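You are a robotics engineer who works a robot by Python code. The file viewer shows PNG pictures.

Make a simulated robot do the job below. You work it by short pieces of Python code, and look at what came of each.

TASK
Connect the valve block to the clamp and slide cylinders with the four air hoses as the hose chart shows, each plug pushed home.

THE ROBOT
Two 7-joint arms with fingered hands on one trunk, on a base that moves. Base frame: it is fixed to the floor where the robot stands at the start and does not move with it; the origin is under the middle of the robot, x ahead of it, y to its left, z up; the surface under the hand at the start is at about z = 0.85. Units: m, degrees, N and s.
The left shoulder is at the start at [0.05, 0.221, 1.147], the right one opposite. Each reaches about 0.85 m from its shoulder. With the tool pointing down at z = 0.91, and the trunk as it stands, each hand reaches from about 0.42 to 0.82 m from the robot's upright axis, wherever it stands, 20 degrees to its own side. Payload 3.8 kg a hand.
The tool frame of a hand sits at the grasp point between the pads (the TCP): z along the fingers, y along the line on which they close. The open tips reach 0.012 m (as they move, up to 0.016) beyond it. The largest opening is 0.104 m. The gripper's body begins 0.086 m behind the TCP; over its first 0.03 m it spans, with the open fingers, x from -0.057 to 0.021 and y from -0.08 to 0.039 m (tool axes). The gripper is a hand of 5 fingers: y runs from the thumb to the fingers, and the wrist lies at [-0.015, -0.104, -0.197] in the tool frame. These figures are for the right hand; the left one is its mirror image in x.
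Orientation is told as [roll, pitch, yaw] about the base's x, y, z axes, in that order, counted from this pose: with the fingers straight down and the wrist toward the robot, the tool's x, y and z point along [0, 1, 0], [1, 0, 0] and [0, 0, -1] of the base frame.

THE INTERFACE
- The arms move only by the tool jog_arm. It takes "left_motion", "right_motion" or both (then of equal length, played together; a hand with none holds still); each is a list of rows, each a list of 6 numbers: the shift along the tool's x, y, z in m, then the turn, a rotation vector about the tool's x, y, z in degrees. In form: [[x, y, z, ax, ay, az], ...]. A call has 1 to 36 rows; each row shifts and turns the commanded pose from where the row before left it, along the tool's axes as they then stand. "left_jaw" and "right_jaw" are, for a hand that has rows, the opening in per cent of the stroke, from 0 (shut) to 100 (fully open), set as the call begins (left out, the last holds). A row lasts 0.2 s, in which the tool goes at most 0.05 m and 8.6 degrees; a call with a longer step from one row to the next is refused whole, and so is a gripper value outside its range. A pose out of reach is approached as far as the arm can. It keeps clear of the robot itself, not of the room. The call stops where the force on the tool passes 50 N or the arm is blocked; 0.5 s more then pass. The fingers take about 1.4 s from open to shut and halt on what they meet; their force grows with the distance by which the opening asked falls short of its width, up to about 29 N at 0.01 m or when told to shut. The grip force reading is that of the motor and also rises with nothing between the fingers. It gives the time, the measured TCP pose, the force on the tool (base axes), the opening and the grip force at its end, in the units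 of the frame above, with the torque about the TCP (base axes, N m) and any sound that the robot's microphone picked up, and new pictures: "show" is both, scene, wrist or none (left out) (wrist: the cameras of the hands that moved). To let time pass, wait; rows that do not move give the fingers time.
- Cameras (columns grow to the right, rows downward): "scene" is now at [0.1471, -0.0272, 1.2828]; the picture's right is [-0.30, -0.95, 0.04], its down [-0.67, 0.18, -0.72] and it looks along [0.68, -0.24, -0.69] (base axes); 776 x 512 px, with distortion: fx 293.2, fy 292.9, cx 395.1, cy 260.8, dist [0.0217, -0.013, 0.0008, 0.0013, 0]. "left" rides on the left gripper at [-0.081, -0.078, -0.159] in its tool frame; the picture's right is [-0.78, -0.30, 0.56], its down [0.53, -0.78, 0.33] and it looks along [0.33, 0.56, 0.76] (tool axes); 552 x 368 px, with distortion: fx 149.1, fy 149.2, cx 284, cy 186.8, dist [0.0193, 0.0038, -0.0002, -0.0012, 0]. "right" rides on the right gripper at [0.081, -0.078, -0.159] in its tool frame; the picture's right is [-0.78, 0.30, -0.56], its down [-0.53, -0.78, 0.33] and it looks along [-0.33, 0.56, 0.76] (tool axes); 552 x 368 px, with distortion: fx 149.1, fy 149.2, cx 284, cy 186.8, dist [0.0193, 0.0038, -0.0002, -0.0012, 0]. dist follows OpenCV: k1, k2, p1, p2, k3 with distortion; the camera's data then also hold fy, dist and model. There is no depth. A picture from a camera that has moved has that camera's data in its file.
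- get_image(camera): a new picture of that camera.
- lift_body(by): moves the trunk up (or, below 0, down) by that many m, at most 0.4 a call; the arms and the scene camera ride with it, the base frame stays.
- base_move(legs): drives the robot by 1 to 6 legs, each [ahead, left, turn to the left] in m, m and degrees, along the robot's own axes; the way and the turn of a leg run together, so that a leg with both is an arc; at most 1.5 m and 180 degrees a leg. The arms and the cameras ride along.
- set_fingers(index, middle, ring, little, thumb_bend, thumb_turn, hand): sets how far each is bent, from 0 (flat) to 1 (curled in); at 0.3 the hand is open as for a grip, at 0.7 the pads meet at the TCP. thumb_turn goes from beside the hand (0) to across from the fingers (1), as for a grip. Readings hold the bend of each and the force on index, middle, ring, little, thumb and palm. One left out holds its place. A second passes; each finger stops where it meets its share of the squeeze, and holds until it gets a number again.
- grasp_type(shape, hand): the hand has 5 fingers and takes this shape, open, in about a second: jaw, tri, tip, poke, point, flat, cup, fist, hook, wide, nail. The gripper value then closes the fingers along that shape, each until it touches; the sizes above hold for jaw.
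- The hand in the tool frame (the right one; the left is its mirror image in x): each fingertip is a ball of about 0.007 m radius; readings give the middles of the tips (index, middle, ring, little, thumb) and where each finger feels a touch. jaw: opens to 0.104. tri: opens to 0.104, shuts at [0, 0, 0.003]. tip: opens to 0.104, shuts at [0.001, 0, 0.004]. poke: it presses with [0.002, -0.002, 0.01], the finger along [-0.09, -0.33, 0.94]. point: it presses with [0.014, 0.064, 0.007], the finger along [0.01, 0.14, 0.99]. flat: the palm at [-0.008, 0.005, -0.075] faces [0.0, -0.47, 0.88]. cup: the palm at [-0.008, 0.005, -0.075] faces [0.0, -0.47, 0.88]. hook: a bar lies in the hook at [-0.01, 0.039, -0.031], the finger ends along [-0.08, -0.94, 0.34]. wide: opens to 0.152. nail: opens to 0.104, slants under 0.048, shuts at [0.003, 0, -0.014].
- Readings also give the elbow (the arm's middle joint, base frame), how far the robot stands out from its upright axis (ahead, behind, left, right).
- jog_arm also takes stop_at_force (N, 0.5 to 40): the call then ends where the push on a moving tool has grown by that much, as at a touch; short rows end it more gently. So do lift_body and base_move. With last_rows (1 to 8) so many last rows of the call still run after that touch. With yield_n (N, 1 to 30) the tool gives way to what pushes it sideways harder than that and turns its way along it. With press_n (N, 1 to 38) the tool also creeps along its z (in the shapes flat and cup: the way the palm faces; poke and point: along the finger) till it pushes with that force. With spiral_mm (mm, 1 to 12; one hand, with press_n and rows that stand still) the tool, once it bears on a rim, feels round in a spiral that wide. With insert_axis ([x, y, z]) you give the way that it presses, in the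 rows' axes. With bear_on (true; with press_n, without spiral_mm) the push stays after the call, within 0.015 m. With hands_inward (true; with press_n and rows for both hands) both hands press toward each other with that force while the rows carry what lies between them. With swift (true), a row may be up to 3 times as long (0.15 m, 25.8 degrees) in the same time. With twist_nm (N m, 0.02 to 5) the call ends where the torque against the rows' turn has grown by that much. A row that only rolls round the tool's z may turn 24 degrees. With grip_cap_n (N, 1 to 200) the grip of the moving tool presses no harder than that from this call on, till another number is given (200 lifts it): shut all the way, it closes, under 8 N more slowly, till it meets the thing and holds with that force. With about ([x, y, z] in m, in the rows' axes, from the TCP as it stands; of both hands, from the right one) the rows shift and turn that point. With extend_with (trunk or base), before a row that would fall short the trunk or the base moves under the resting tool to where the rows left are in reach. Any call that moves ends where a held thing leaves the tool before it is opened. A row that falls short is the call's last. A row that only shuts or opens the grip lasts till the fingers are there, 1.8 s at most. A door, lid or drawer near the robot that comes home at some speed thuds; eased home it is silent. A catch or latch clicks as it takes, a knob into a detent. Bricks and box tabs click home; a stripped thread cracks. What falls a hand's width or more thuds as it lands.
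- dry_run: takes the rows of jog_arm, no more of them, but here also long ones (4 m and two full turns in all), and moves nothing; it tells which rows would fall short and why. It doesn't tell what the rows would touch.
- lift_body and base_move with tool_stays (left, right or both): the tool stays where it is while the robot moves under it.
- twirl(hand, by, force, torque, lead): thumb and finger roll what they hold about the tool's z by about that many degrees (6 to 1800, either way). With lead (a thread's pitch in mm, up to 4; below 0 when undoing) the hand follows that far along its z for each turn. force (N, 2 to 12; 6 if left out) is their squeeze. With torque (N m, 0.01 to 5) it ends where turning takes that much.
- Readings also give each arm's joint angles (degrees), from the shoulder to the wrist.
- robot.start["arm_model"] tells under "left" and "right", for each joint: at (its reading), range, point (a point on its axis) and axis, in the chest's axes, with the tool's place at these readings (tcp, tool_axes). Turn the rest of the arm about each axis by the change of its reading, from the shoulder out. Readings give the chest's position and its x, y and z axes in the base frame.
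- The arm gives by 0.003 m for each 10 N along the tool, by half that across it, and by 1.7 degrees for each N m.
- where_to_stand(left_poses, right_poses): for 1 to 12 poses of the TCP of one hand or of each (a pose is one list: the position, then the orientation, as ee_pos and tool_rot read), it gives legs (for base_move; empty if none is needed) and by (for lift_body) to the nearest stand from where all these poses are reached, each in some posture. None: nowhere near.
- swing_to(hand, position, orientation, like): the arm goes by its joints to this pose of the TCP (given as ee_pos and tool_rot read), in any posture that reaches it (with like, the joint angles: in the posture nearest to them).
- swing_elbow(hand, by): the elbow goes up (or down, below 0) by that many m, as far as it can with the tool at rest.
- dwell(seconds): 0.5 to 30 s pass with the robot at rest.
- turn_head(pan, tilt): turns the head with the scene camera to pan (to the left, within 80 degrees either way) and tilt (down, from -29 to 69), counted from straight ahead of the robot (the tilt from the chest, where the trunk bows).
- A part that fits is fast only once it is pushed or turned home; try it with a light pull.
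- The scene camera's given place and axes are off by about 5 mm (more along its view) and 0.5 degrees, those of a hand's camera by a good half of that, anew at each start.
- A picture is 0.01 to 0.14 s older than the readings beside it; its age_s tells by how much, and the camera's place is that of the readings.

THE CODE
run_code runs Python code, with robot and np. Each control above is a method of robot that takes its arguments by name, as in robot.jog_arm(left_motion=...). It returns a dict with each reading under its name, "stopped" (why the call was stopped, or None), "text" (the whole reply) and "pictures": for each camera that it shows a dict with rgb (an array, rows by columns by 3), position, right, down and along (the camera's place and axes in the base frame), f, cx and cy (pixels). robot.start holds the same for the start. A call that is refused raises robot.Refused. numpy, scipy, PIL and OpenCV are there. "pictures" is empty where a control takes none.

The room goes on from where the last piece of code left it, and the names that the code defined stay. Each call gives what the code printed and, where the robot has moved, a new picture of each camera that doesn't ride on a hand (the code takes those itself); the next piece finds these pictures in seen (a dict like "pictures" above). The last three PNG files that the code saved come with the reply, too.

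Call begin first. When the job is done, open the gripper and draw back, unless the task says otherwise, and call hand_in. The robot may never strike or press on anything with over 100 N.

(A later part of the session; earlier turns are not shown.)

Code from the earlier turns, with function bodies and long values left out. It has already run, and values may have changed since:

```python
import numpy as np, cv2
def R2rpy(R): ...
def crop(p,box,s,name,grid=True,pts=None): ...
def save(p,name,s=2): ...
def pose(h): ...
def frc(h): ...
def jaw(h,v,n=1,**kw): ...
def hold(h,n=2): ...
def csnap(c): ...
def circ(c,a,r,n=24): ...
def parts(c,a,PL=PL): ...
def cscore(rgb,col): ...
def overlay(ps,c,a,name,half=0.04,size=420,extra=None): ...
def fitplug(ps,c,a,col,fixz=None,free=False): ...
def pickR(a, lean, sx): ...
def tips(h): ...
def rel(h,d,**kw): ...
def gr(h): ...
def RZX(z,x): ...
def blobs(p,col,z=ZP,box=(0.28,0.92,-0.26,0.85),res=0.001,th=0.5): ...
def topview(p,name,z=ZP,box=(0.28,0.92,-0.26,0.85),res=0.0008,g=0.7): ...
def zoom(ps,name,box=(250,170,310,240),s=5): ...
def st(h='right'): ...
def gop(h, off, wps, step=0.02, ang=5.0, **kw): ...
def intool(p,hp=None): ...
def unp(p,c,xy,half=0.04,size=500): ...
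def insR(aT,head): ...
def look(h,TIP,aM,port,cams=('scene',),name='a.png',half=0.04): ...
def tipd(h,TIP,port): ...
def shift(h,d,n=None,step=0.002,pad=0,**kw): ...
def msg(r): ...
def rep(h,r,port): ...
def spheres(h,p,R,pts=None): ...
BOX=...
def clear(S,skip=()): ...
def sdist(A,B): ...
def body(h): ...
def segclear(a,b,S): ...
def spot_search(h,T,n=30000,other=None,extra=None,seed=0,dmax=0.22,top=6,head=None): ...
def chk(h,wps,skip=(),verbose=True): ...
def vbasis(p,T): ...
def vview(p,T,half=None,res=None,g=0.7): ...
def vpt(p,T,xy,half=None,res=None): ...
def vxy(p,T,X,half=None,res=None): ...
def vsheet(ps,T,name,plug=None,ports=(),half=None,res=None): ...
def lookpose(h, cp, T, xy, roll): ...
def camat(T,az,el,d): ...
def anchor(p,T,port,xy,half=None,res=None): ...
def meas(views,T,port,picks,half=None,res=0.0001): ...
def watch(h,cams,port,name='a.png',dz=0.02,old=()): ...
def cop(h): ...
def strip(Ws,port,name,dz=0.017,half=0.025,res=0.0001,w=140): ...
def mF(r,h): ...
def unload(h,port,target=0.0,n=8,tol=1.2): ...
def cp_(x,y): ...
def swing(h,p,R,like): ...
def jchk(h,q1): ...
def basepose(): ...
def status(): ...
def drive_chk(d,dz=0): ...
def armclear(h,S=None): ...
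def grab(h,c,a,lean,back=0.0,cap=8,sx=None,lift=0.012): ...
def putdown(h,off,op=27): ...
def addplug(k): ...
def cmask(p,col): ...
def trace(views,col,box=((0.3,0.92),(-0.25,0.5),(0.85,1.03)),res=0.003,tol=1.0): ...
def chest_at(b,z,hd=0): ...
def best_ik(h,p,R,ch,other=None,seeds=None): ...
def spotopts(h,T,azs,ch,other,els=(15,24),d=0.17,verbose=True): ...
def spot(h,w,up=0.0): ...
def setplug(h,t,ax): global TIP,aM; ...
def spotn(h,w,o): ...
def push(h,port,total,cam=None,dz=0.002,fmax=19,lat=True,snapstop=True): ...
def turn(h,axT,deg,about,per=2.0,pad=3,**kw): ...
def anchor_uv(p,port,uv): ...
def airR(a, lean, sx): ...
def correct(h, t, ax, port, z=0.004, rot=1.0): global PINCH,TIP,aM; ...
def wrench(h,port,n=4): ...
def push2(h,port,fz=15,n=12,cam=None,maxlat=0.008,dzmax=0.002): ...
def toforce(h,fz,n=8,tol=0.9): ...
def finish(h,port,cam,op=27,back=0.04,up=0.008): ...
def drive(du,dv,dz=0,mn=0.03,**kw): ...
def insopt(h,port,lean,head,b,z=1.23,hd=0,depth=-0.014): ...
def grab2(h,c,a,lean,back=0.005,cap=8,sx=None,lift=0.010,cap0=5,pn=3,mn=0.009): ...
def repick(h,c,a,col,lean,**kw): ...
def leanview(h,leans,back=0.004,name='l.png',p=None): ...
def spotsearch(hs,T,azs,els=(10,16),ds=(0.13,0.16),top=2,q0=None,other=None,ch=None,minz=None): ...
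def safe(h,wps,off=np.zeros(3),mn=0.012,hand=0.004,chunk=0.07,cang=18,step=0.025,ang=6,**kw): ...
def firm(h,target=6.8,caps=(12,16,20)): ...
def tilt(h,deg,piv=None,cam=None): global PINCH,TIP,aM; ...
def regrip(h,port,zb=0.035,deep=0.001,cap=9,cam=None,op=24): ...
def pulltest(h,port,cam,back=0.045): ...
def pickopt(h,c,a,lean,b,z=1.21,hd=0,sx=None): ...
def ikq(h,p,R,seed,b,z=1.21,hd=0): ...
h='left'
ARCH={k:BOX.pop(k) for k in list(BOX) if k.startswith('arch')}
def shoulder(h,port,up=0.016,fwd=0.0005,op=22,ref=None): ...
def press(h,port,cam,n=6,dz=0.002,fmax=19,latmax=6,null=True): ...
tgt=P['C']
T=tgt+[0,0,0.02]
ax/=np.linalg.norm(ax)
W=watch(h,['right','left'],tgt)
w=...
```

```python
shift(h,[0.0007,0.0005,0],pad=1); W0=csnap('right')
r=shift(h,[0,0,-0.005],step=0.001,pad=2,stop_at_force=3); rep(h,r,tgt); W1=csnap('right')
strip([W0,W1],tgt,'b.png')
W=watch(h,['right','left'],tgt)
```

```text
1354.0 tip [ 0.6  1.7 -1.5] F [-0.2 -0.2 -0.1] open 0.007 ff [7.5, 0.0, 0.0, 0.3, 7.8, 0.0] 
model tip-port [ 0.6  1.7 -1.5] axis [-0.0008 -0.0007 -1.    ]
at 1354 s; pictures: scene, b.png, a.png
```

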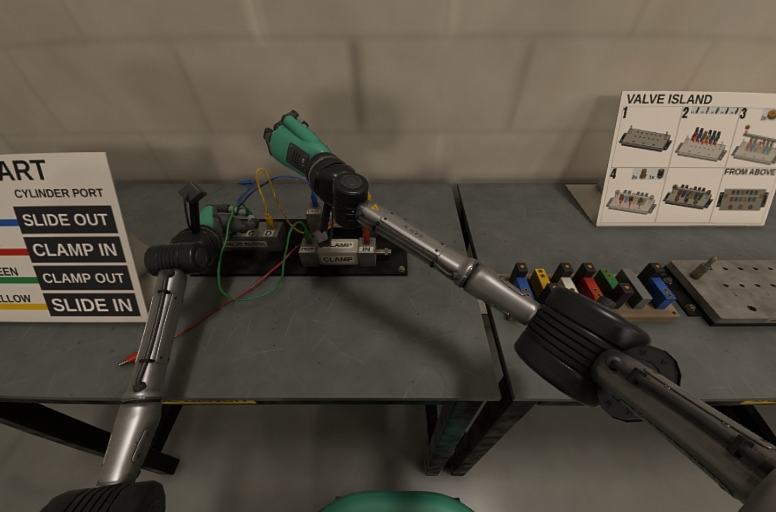

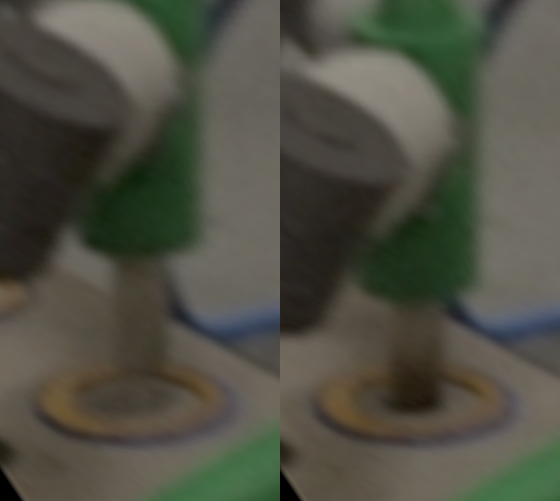

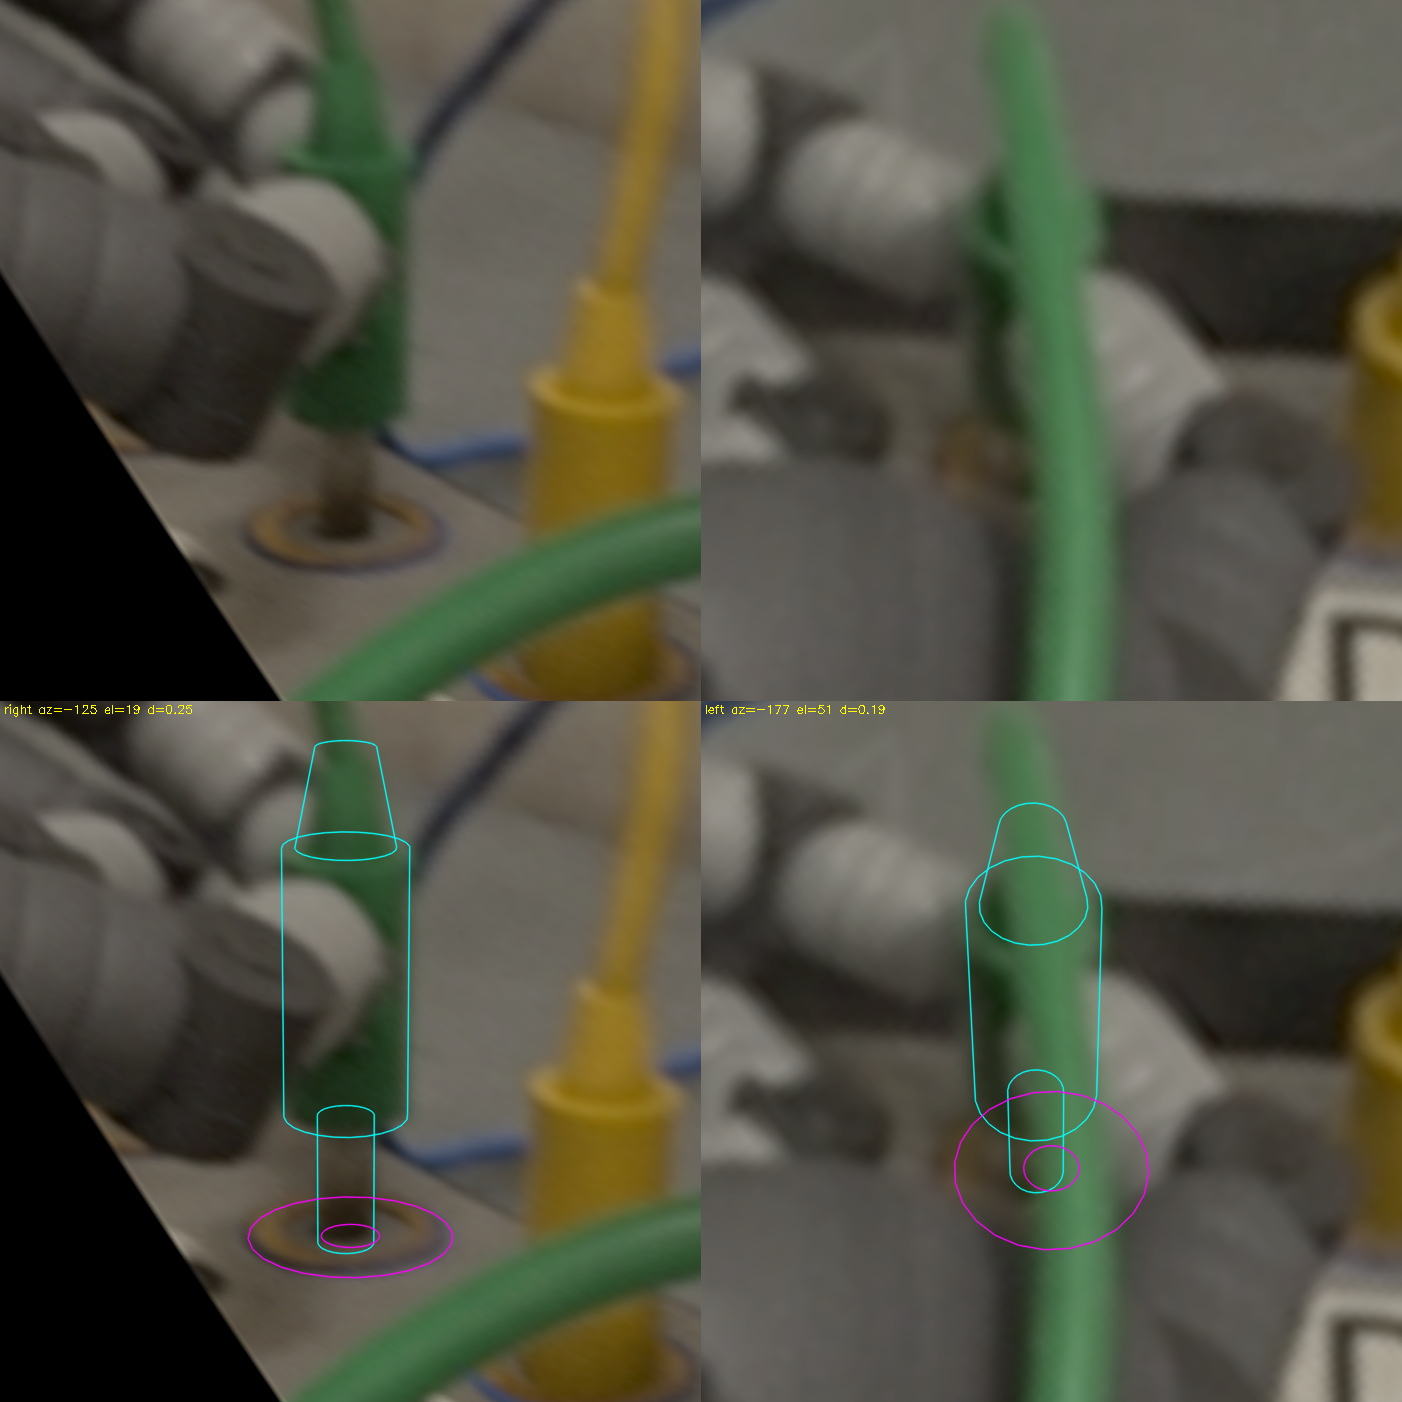

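```python
jaw(h,0,1,grip_cap_n=9); st(h)
Ws,res=push(h,tgt,0.006,'right',dz=0.002,fmax=6)
strip(Ws,tgt,'a.png')
```

```text
1354.3 None 0.007 6.8 [6.7, 0.1, 0.0, 0.4, 6.7, 0.0] [[-0.002, 0.0056, -0.0094], None, None, [0.0497, 0.0113, -0.0405], [-0.0008, -0.0082, -0.0097]]
1356.0 tip [ 0.6  1.1 -4.6] F [-0.7  0.4  2.1] open 0.0068 ff [8.0, 0.2, 0.1, 2.3, 8.0, 0.0] 
1357.5 tip [ 0.5  1.5 -5. ] F [0.2 0.1 4.6] open 0.0068 ff [9.5, 0.1, 0.0, 3.3, 8.7, 0.0] 
finger 4.0
at 1358 s; pictures: scene, a.png
```

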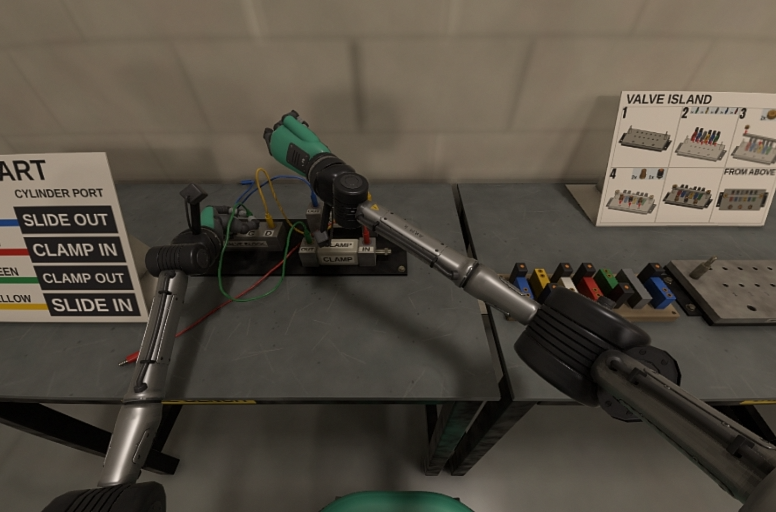

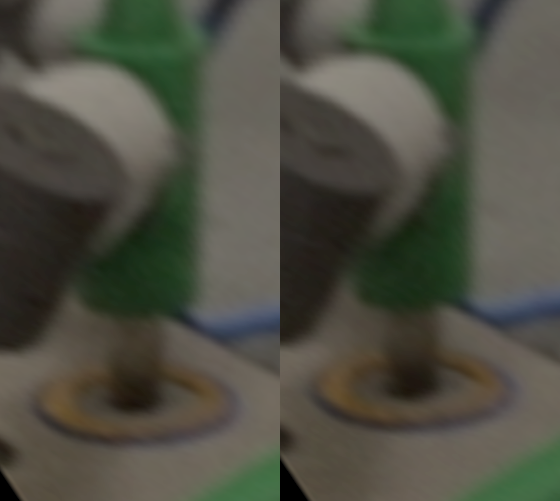

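```python
print(tilt(h,15)); W0=csnap('right'); st(h)
jaw(h,0,1,grip_cap_n=11); st(h)
Ws,res=push2(h,tgt,fz=9,n=2,cam='right',dzmax=0.0025)
strip([W0]+Ws,tgt,'a.png')
```

```text
arm-arm 0.06 [('valve', (0.037, 0)), ('plugD', (0.061, 0))] [('valve', (0.009, 6)), ('plugD', (0.009, 1))]
1359.6 tip [ 1.   0.5 -5.8] F [ 0.2 -0.8 -0.1] open 0.0075 ff [3.7, 0.1, 0.0, 0.0, 4.2, 0.0] 
True
1359.6 None 0.0075 4.1 [3.7, 0.1, 0.0, 0.0, 4.2, 0.0] [[-0.0029, 0.0049, -0.0102], None, None, None, [-0.0019, -0.0074, -0.0104]]
1360.1 None 0.0075 4.6 [4.5, 0.1, 0.0, 0.1, 5.2, 0.0] [[-0.0027, 0.0051, -0.0095], None, None, None, [-0.0008, -0.0084, -0.0092]]
1362.8 tip [ 0.3  1.  -6.9] F [-0.3 -1.2  2.3] Mj [-0.    0.02] lat [0. 0.] ff [8.4, 0.1, 0.0, 0.0, 9.7, 0.1]  
1365.1 tip [ -0.3   1.6 -10. ] F [-1.5 -0.5  2.2] Mj [0.01 0.01] lat [0. 0.] ff [8.9, 0.1, 0.0, 0.1, 11.0, 0.1]  
end
at 1365 s; pictures: scene, a.png
```

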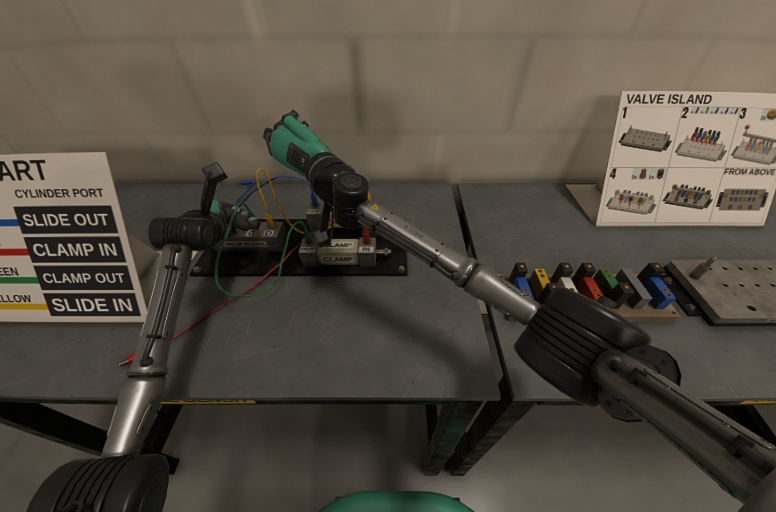

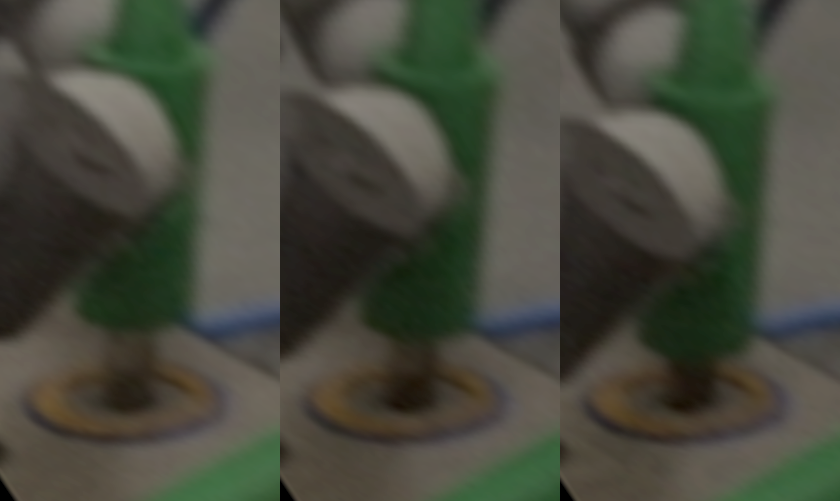

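```python
shift(h,[-0.001,0.0003,0],pad=1); W0=csnap('right')
Ws,res=push2(h,tgt,fz=9,n=1,cam='right',dzmax=0.0025); st(h)
strip([W0]+Ws,tgt,'a.png',dz=0.02,half=0.03)
print(np.round((tips(h)[[0,4]]-tgt)*1000,1))
```

```text
1368.7 tip [ -0.5   3.4 -11. ] F [-0.8 -0.5  4.2] Mj [-0.01  0.01] lat [0.  0.6] ff [10.1, 0.1, 0.1, 0.0, 11.0, 0.0]  
end
1368.7 None 0.0067 10.8 [10.1, 0.1, 0.1, 0.0, 11.0, 0.0] [[-0.004, 0.0042, -0.0081], None, None, None, [-0.0024, -0.0088, -0.0076]]
[[  2.2  12.6  24.9]
 [-12.5  -5.6  24.8]]
at 1369 s; pictures: scene, a.png
```

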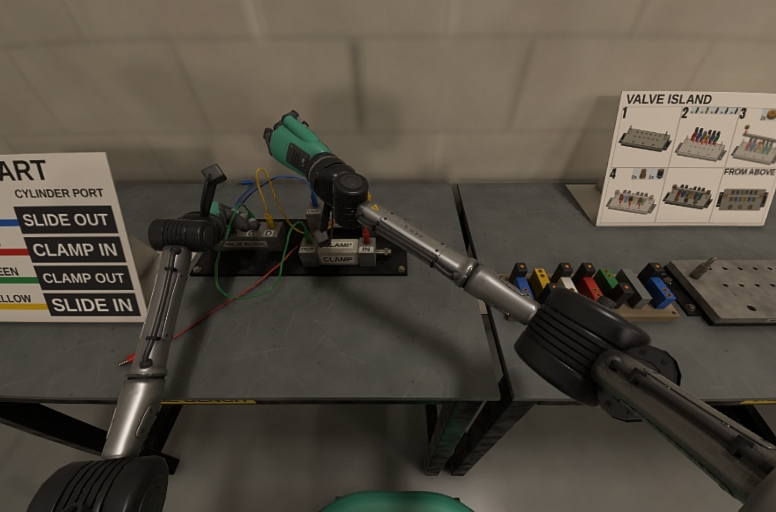

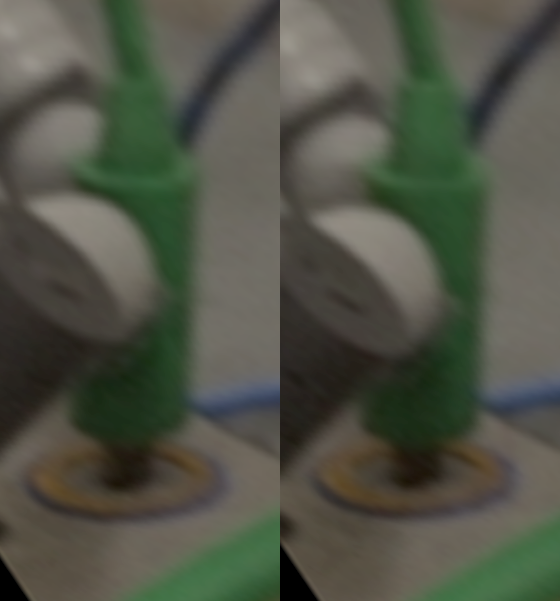

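```python
shift(h,[0,0,0.0012],pad=1)
ref=shoulder(h,tgt,up=0.017,fwd=0.0012)
W=[csnap('right'),csnap('left')]
strip(W,tgt,'a.png',dz=0.025,half=0.035,w=250)
```

```text
ref [-4.9  3.4 25. ]
move [ 1.3 -0.5 17.5]
1376.8 None 0.0003 5.9 [11.6, 0.0, 0.0, 0.0, 11.6, 0.0] [[-0.0023, 0.001, -0.0058], None, None, None, [-0.0001, -0.0098, -0.0061]]
[-1.5  1.3  2.5] [-3.8 -0.3 40.2]
at 1377 s; pictures: scene, a.png
```

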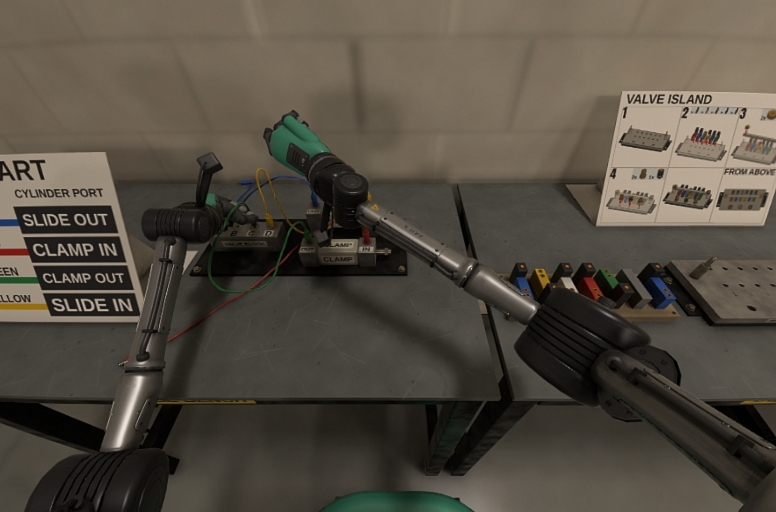

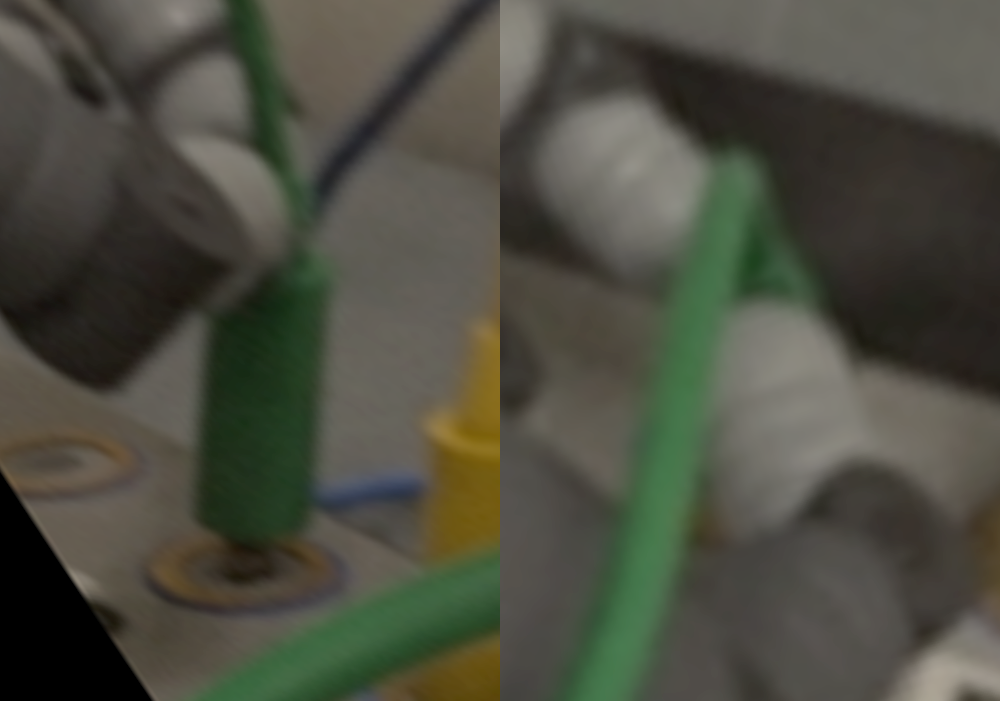

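```python
jaw(h,18); p,R=pose(h); hd=R[:,2]*[1,1,0]; hd/=np.linalg.norm(hd); print(hd)
shift(h,hd*0.003+[0,0.0007,0.0005],pad=2); W0=csnap('right')
jaw(h,0,4,grip_cap_n=8); st(h); print(np.round(frc(h),1),np.round((tips(h)[[0,4]].mean(0)-tgt)*1000,1))
W=[W0,csnap('right'),csnap('left')]
strip(W,tgt,'a.png',dz=0.025,half=0.035,w=200)
```

```text
[ 0.8276 -0.5613 -0.    ]
1381.3 None 0.0008 7.0 [9.4, 0.0, 0.1, 0.1, 8.3, 0.0] [[0.0003, 0.0002, -0.009], None, None, None, [-0.0007, -0.0079, -0.0094]]
[-0.   0.2  2.6] [-0.5 -1.5 42.7]
at 1381 s; pictures: scene, a.png
```

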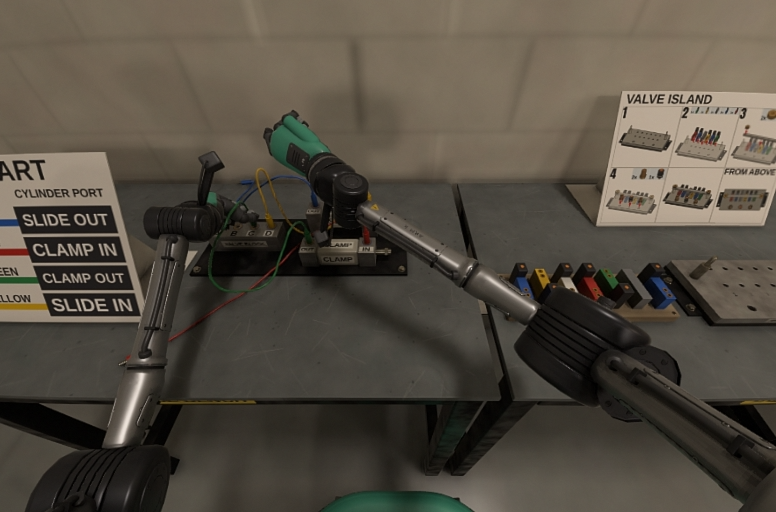

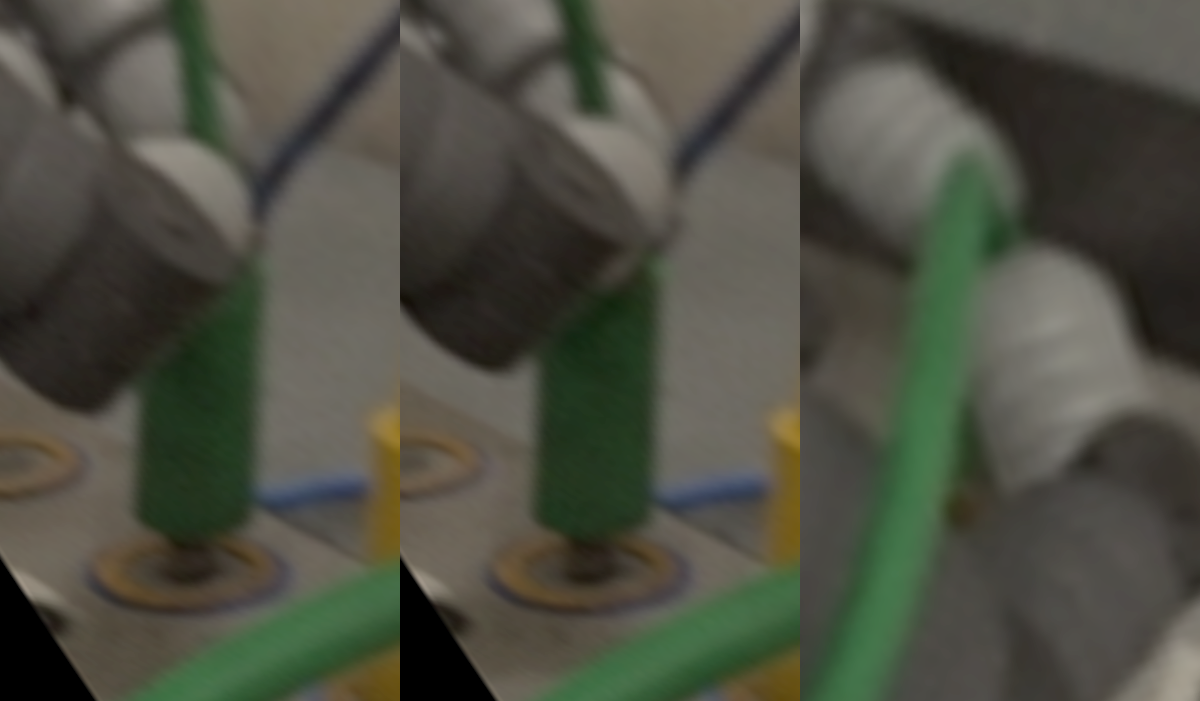

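```python
Ws,res=press(h,tgt,'right',n=7,dz=0.0025)
strip(Ws,tgt,'a.png',dz=0.022,half=0.032,w=110)
```

```text
1383.1 F [ 0.5 -0.4  5. ] Mj [-0.01 -0.02] open 0.0 ff [11.4, 0.1, 0.1, 0.0, 11.0, 0.0] balls [-0.3 -1.4 40.7] 
1384.8 F [ 1.6 -0.   7. ] Mj [-0.02  0.02] open 0.0 ff [12.3, 0.0, 0.1, 0.0, 11.5, 0.1] balls [-1.  -1.5 40.7] 
1386.5 F [ 1.4 -0.4  8.9] Mj [-0.    0.03] open 0.0003 ff [13.6, 0.0, 0.1, 0.1, 12.6, 0.0] balls [-2.3 -1.6 40.7] 
1388.2 F [ 1.3 -1.  10.5] Mj [0.02 0.01] open 0.0004 ff [14.6, 0.0, 0.0, 0.0, 14.2, 0.0] balls [-1.8 -1.4 38.1] 
1389.7 F [ 1.7 -0.3 12.4] Mj [-0.03  0.02] open 0.0001 ff [15.9, 0.1, 0.1, 0.1, 14.9, 0.0] balls [-1.6 -1.2 37.5] 
1391.2 F [ 2.3 -0.3 10.4] Mj [-0.01  0.03] open 0.0001 ff [15.3, 0.1, 0.0, 0.0, 13.8, 0.0] balls [-1.3 -1.  34.4] SNAP
snap
at 1391 s; pictures: scene, a.png
```

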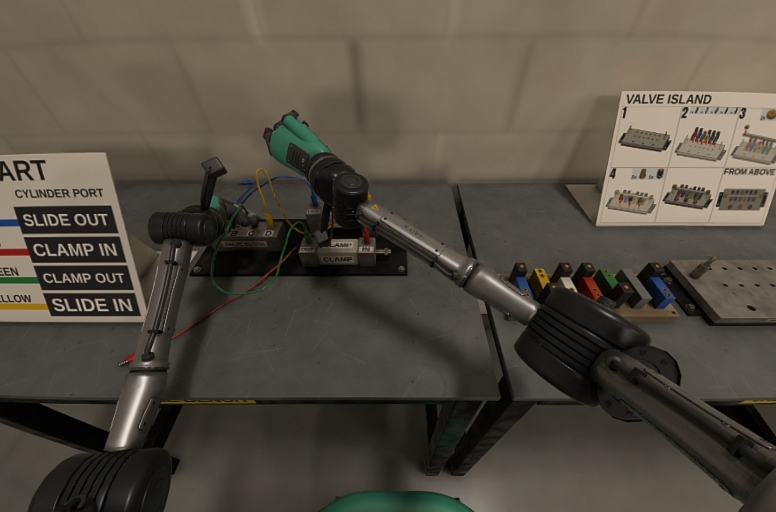

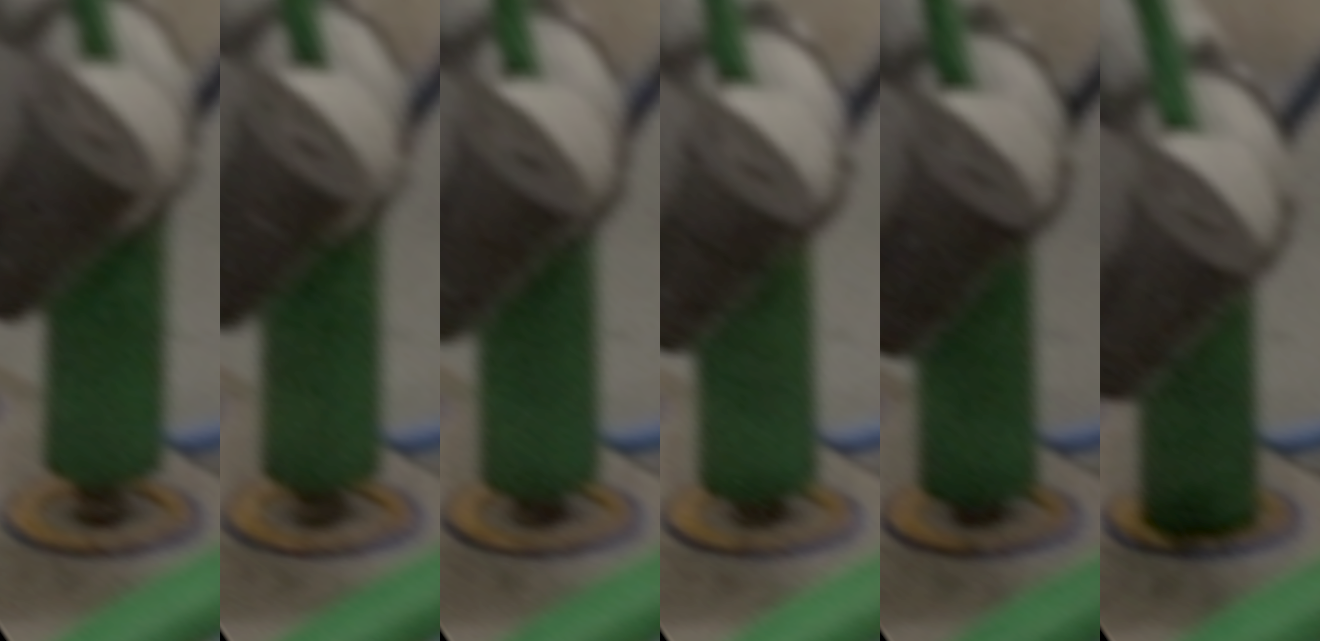

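```python
Ws=pulltest(h,tgt+[-0.0022,0.0005,0.001],'right'); addplug('C')
strip(Ws,tgt,'a.png',dz=0.022,half=0.032,w=160)
S=csnap('scene'); crop(S,(140,130,400,330),4,'b.png')
```

```text
toforce 1.0 [-0.4 -0.6  0.7] 0.0
1400.0 None 0.0065 8.9 [9.9, 0.0, 0.0, 0.0, 8.1, 0.0] [[-0.0013, 0.0052, -0.0085], None, None, None, [-0.0014, -0.0082, -0.0099]]
toforce -3.0 [ 0.2  0.7 -3.3] 0.0054
toforce 1.0 [-0.4  0.8  2.3] 0.0058
1408.0 tip [-24.   19.8  21.1] F [ 0.   0.1 -0.2] open 0.0264 ff [0.1, 0.0, 0.0, 0.0, 0.0, 0.0]
at 1408 s; pictures: scene, a.png, b.png
```

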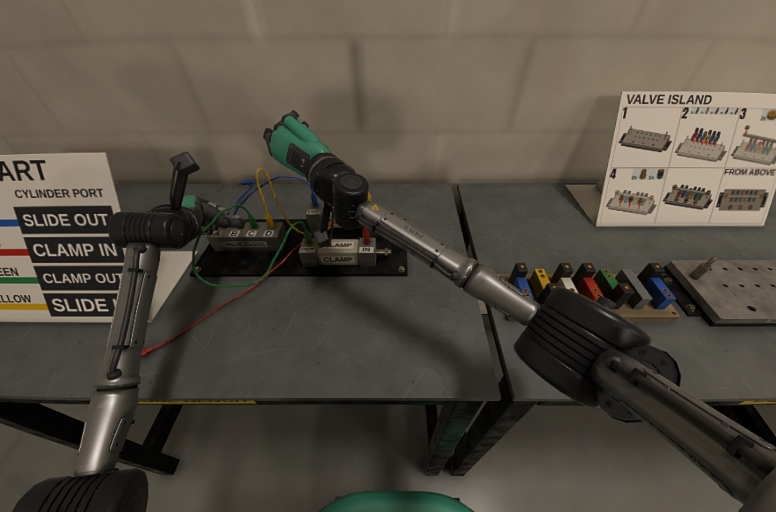

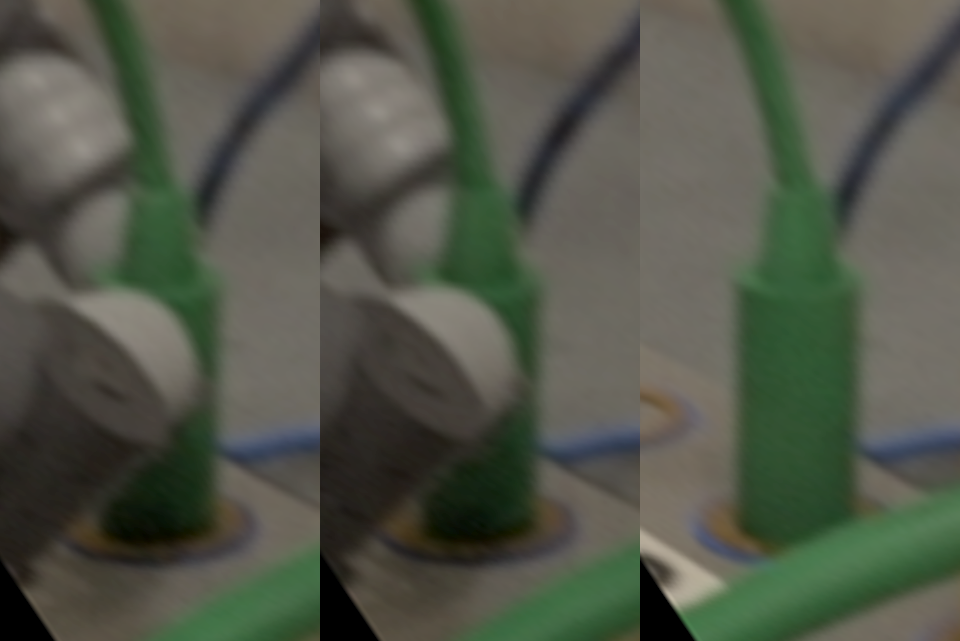

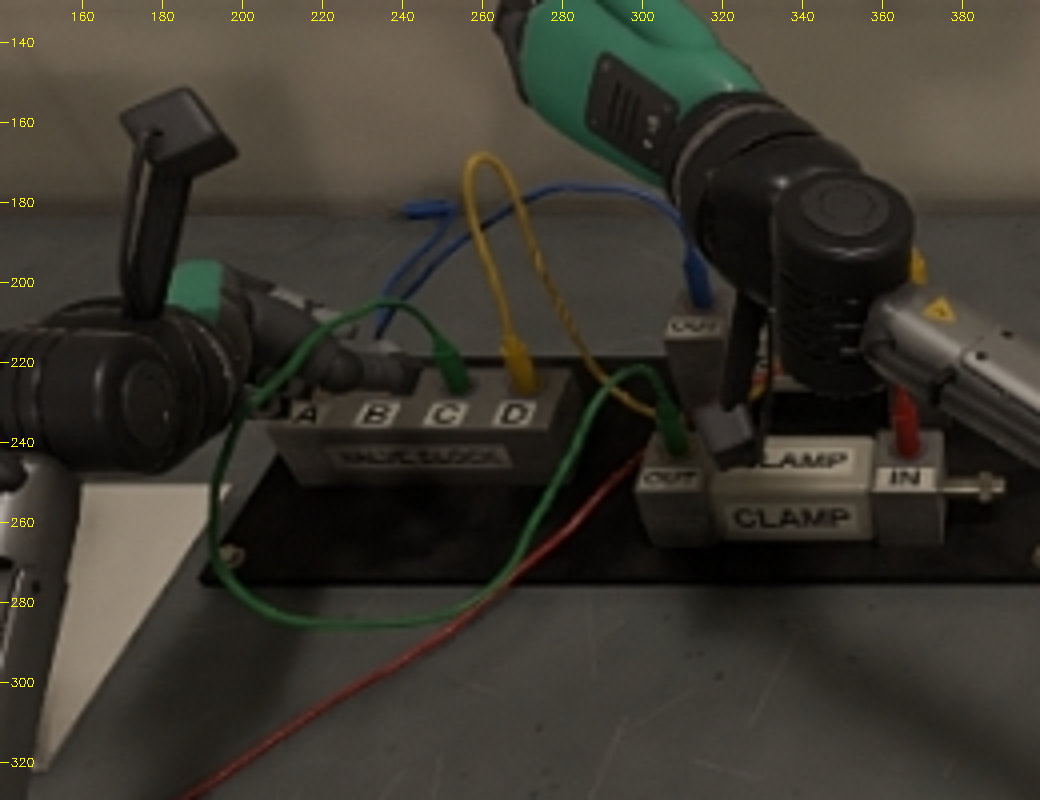

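```python
safe('right',[(pose('right')[0]+[0,-0.03,0.06],None),([0.66,-0.06,1.19],None)],mn=0.015)
p,R=pose(h); print(p,R2rpy(R))
chk(h,[(p+[0.02,0.01,0.02],None),(p+[0.03,0.0,0.09],None)])
r=shift(h,[0.02,0.008,0.02],step=0.006,stop_at_force=4); S1=csnap('scene')
r=shift(h,[0.01,-0.008,0.07],step=0.008,stop_at_force=4); print(r['stopped'],frc(h)); S2=csnap('scene')
zoom([S1,S2],'b.png',box=(140,130,340,330),s=3)
```

```text
right p [ 0.6613 -0.0607  1.1903] [-83.1 -23.9  89.7] q [72.3, 32.5, -66.8, 98.9, -10.2, -23.5, 11.4] clr (0.153, 'other', 20) 0.231 ff [0.0, 0.0, 0.0, 0.0, 0.0, 0.1]
[0.6253 0.2568 0.948 ] [-45.8  -1.6  54.2]
chk [('plugC', (0.024, 0)), ('plugD', (0.044, 3)), ('chart', (0.045, 11))] arm-arm 0.21 ikerr 0.0 q [ 33.  20.   5. 100.  10. -72.  67.] | every row is in reach
None [-0.7498  0.4876  0.2   ]
at 1416 s; pictures: scene, b.png
```

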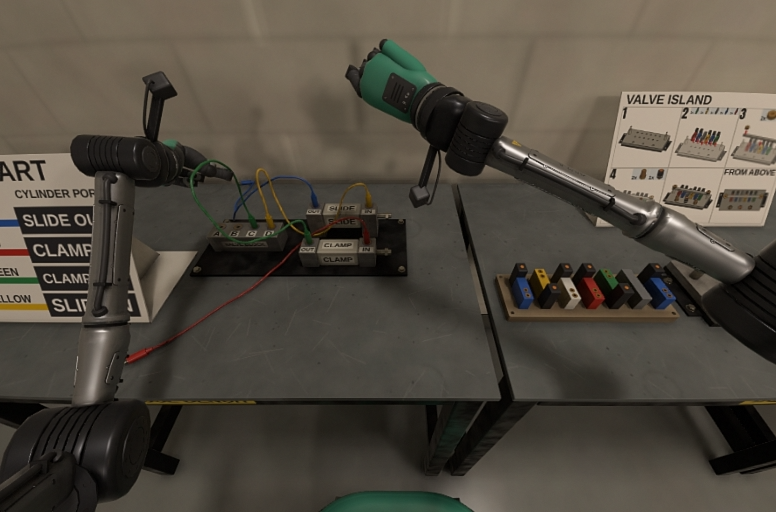

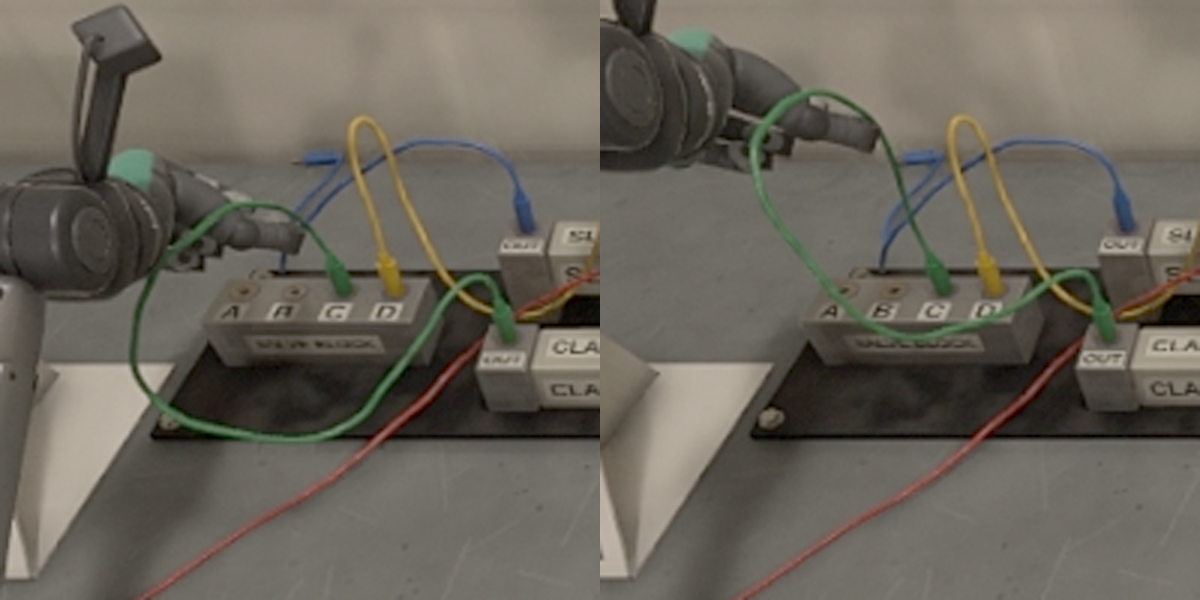

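```python
L=csnap('left'); Rr=csnap('right'); save(L,'a.png',2); save(Rr,'b.png',2); status(); print(tips(h))
```

```text
base (array([ 0.0027, -0.0759]), -0.7000000000000028) chest [-0.0002 -0.0766  1.2087] [-0.281, 0.176]
left [0.6535 0.2568 1.0404] [-46.  -2.  54.] [32.6, 20.6, 4.5, 100.2, 10.7, -72.4, 67.5] [('chart', (0.044, 11)), ('table', (0.085, 20)), ('plugC', (0.09, 0))]
right [ 0.6616 -0.0604  1.1906] [-83. -24.  90.] [72.5, 32.4, -66.8, 98.8, -10.1, -23.6, 11.4] [('other', (0.151, 20)), ('plugCI', (0.177, 15)), ('table', (0.198, 20))]
arm-arm 0.21
[[0.6576 0.2774 1.0519]
 [0.6186 0.2762 1.0659]
 [0.6027 0.2845 1.0606]
 [0.5924 0.2914 1.058 ]
 [0.6337 0.2451 1.0523]]
at 1416 s; pictures: a.png, b.png
```

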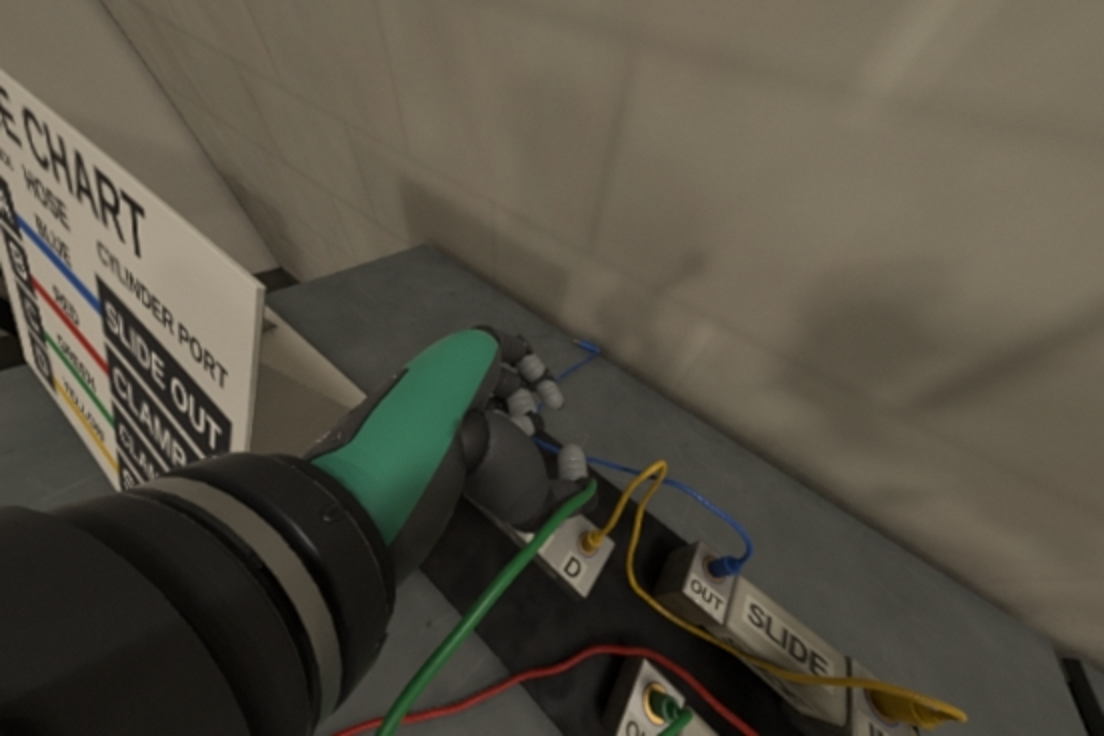

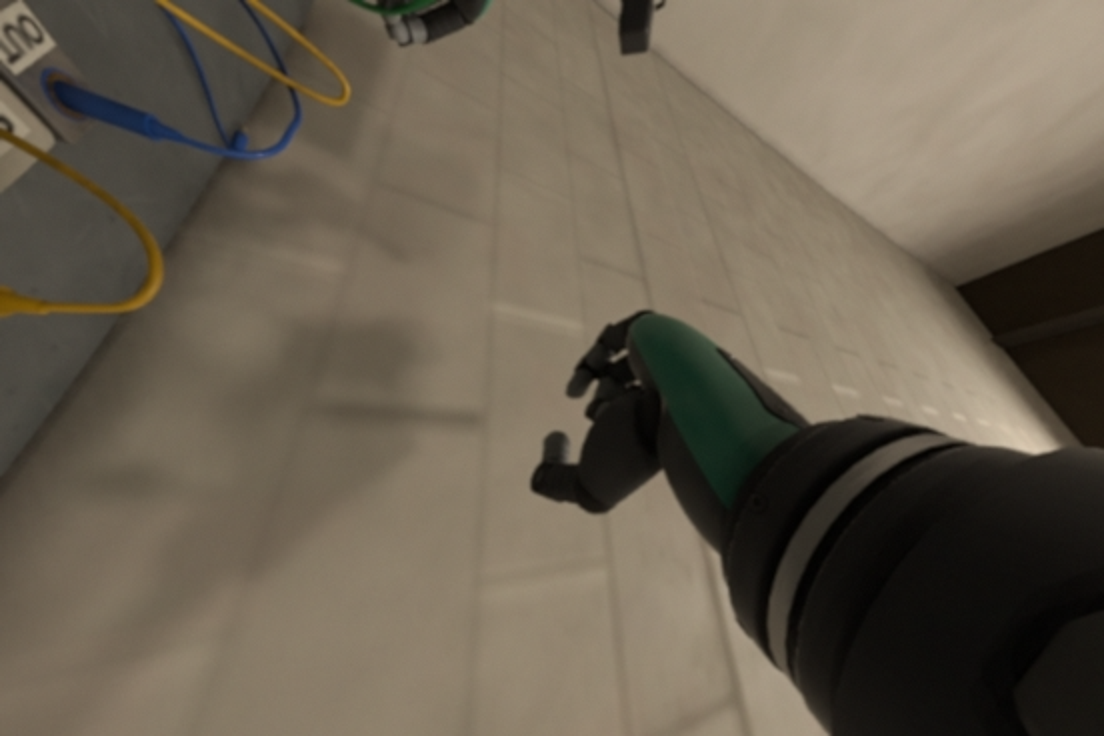

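```python
jaw(h,8); p,R=pose(h)
chk(h,[(p+[0.0,0.022,0.015],None),(p+[-0.005,0.025,0.05],None)])
r=shift(h,[0.0,0.022,0.015],step=0.005,stop_at_force=3); hold(h,2); S1=csnap('scene'); print(frc(h))
L=csnap('left'); save(L,'a.png',2)
zoom([S1],'b.png',box=(140,130,340,330),s=3)
```

```text
chk [('chart', (0.02, 11)), ('table', (0.089, 20)), ('plugC', (0.108, 0))] arm-arm 0.231 ikerr 0.0 q [ 38.  24.   7. 100.  15. -78.  65.] | every row is in reach
[0.0207 0.36   0.1   ]
at 1420 s; pictures: scene, a.png, b.png
```

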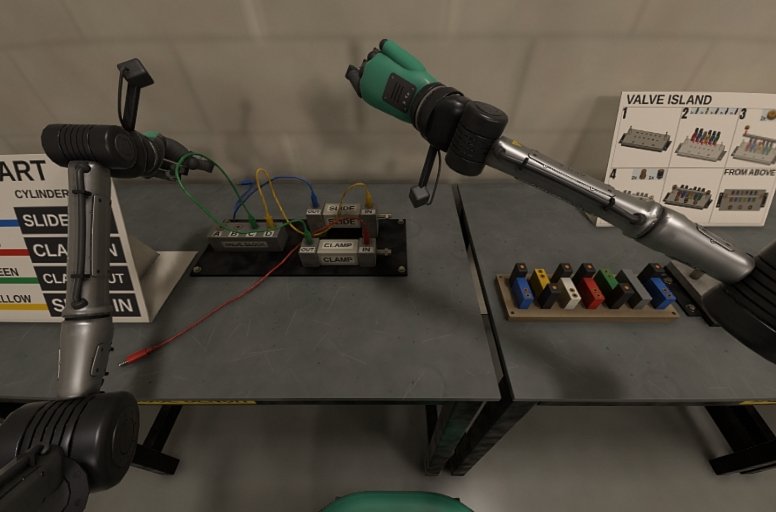

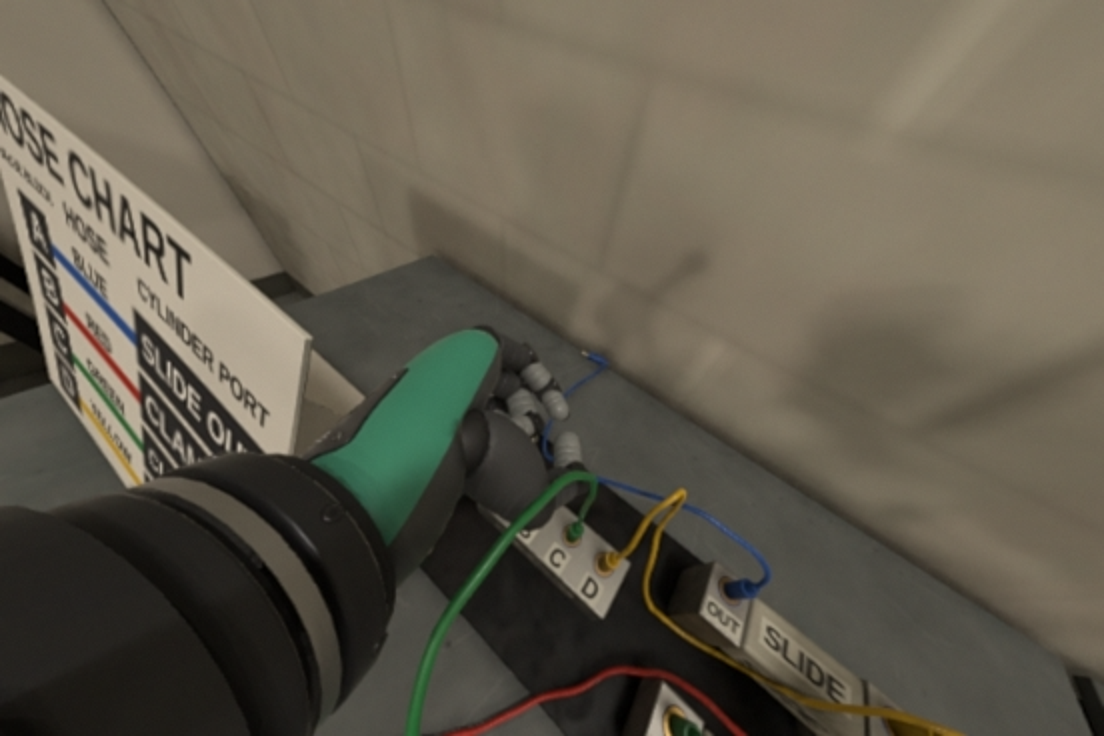

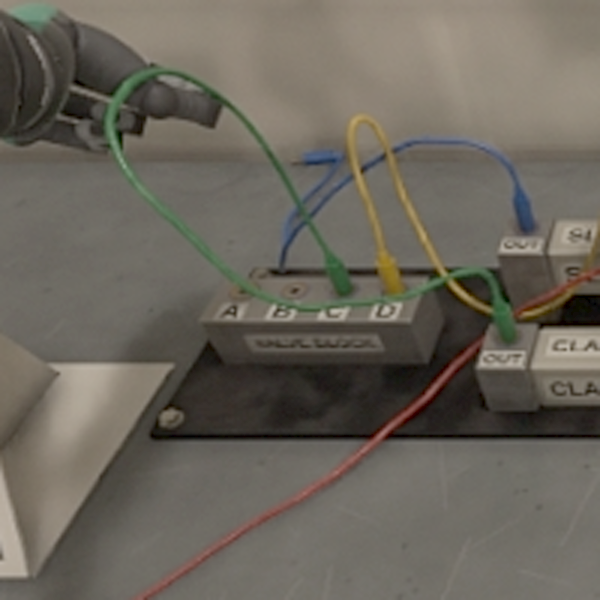

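```python
p,R=pose(h)
chk(h,[(p+[-0.05,-0.06,-0.005],None),(p+[-0.07,-0.13,-0.01],None)])
safe(h,[(p+[-0.05,-0.06,-0.005],None)],step=0.012,stop_at_force=4); hold(h,2); S1=csnap('scene'); L1=csnap('left')
safe(h,[(p+[-0.07,-0.13,-0.01],None)],step=0.012,stop_at_force=4); hold(h,2); S2=csnap('scene'); L2=csnap('left')
zoom([S1,S2],'b.png',box=(140,130,360,330),s=3); save(L2,'a.png',2)
```

```text
chk [('chart', (0.045, 11)), ('table', (0.085, 20)), ('plugC', (0.101, 0))] arm-arm 0.138 ikerr 0.0 q [ 23.  14.  -5. 121.  -2. -84.  77.] | every row is in reach
left p [0.6053 0.2209 1.0466] [-45.8  -1.6  54.3] q [25.6, 18.5, 4.2, 114.3, 7.5, -79.4, 70.9] clr (0.075, 'chart', 11) 0.191 ff [0.0, 0.0, 0.0, 0.0, 0.1, 0.0]
left p [0.5823 0.1495 1.0434] [-45.8  -1.6  54.2] q [23.2, 13.9, -4.5, 121.1, -1.8, -83.5, 77.2] clr (0.086, 'table', 20) 0.139 ff [0.0, 0.1, 0.0, 0.0, 0.0, 0.0]
at 1429 s; pictures: scene, b.png, a.png
```

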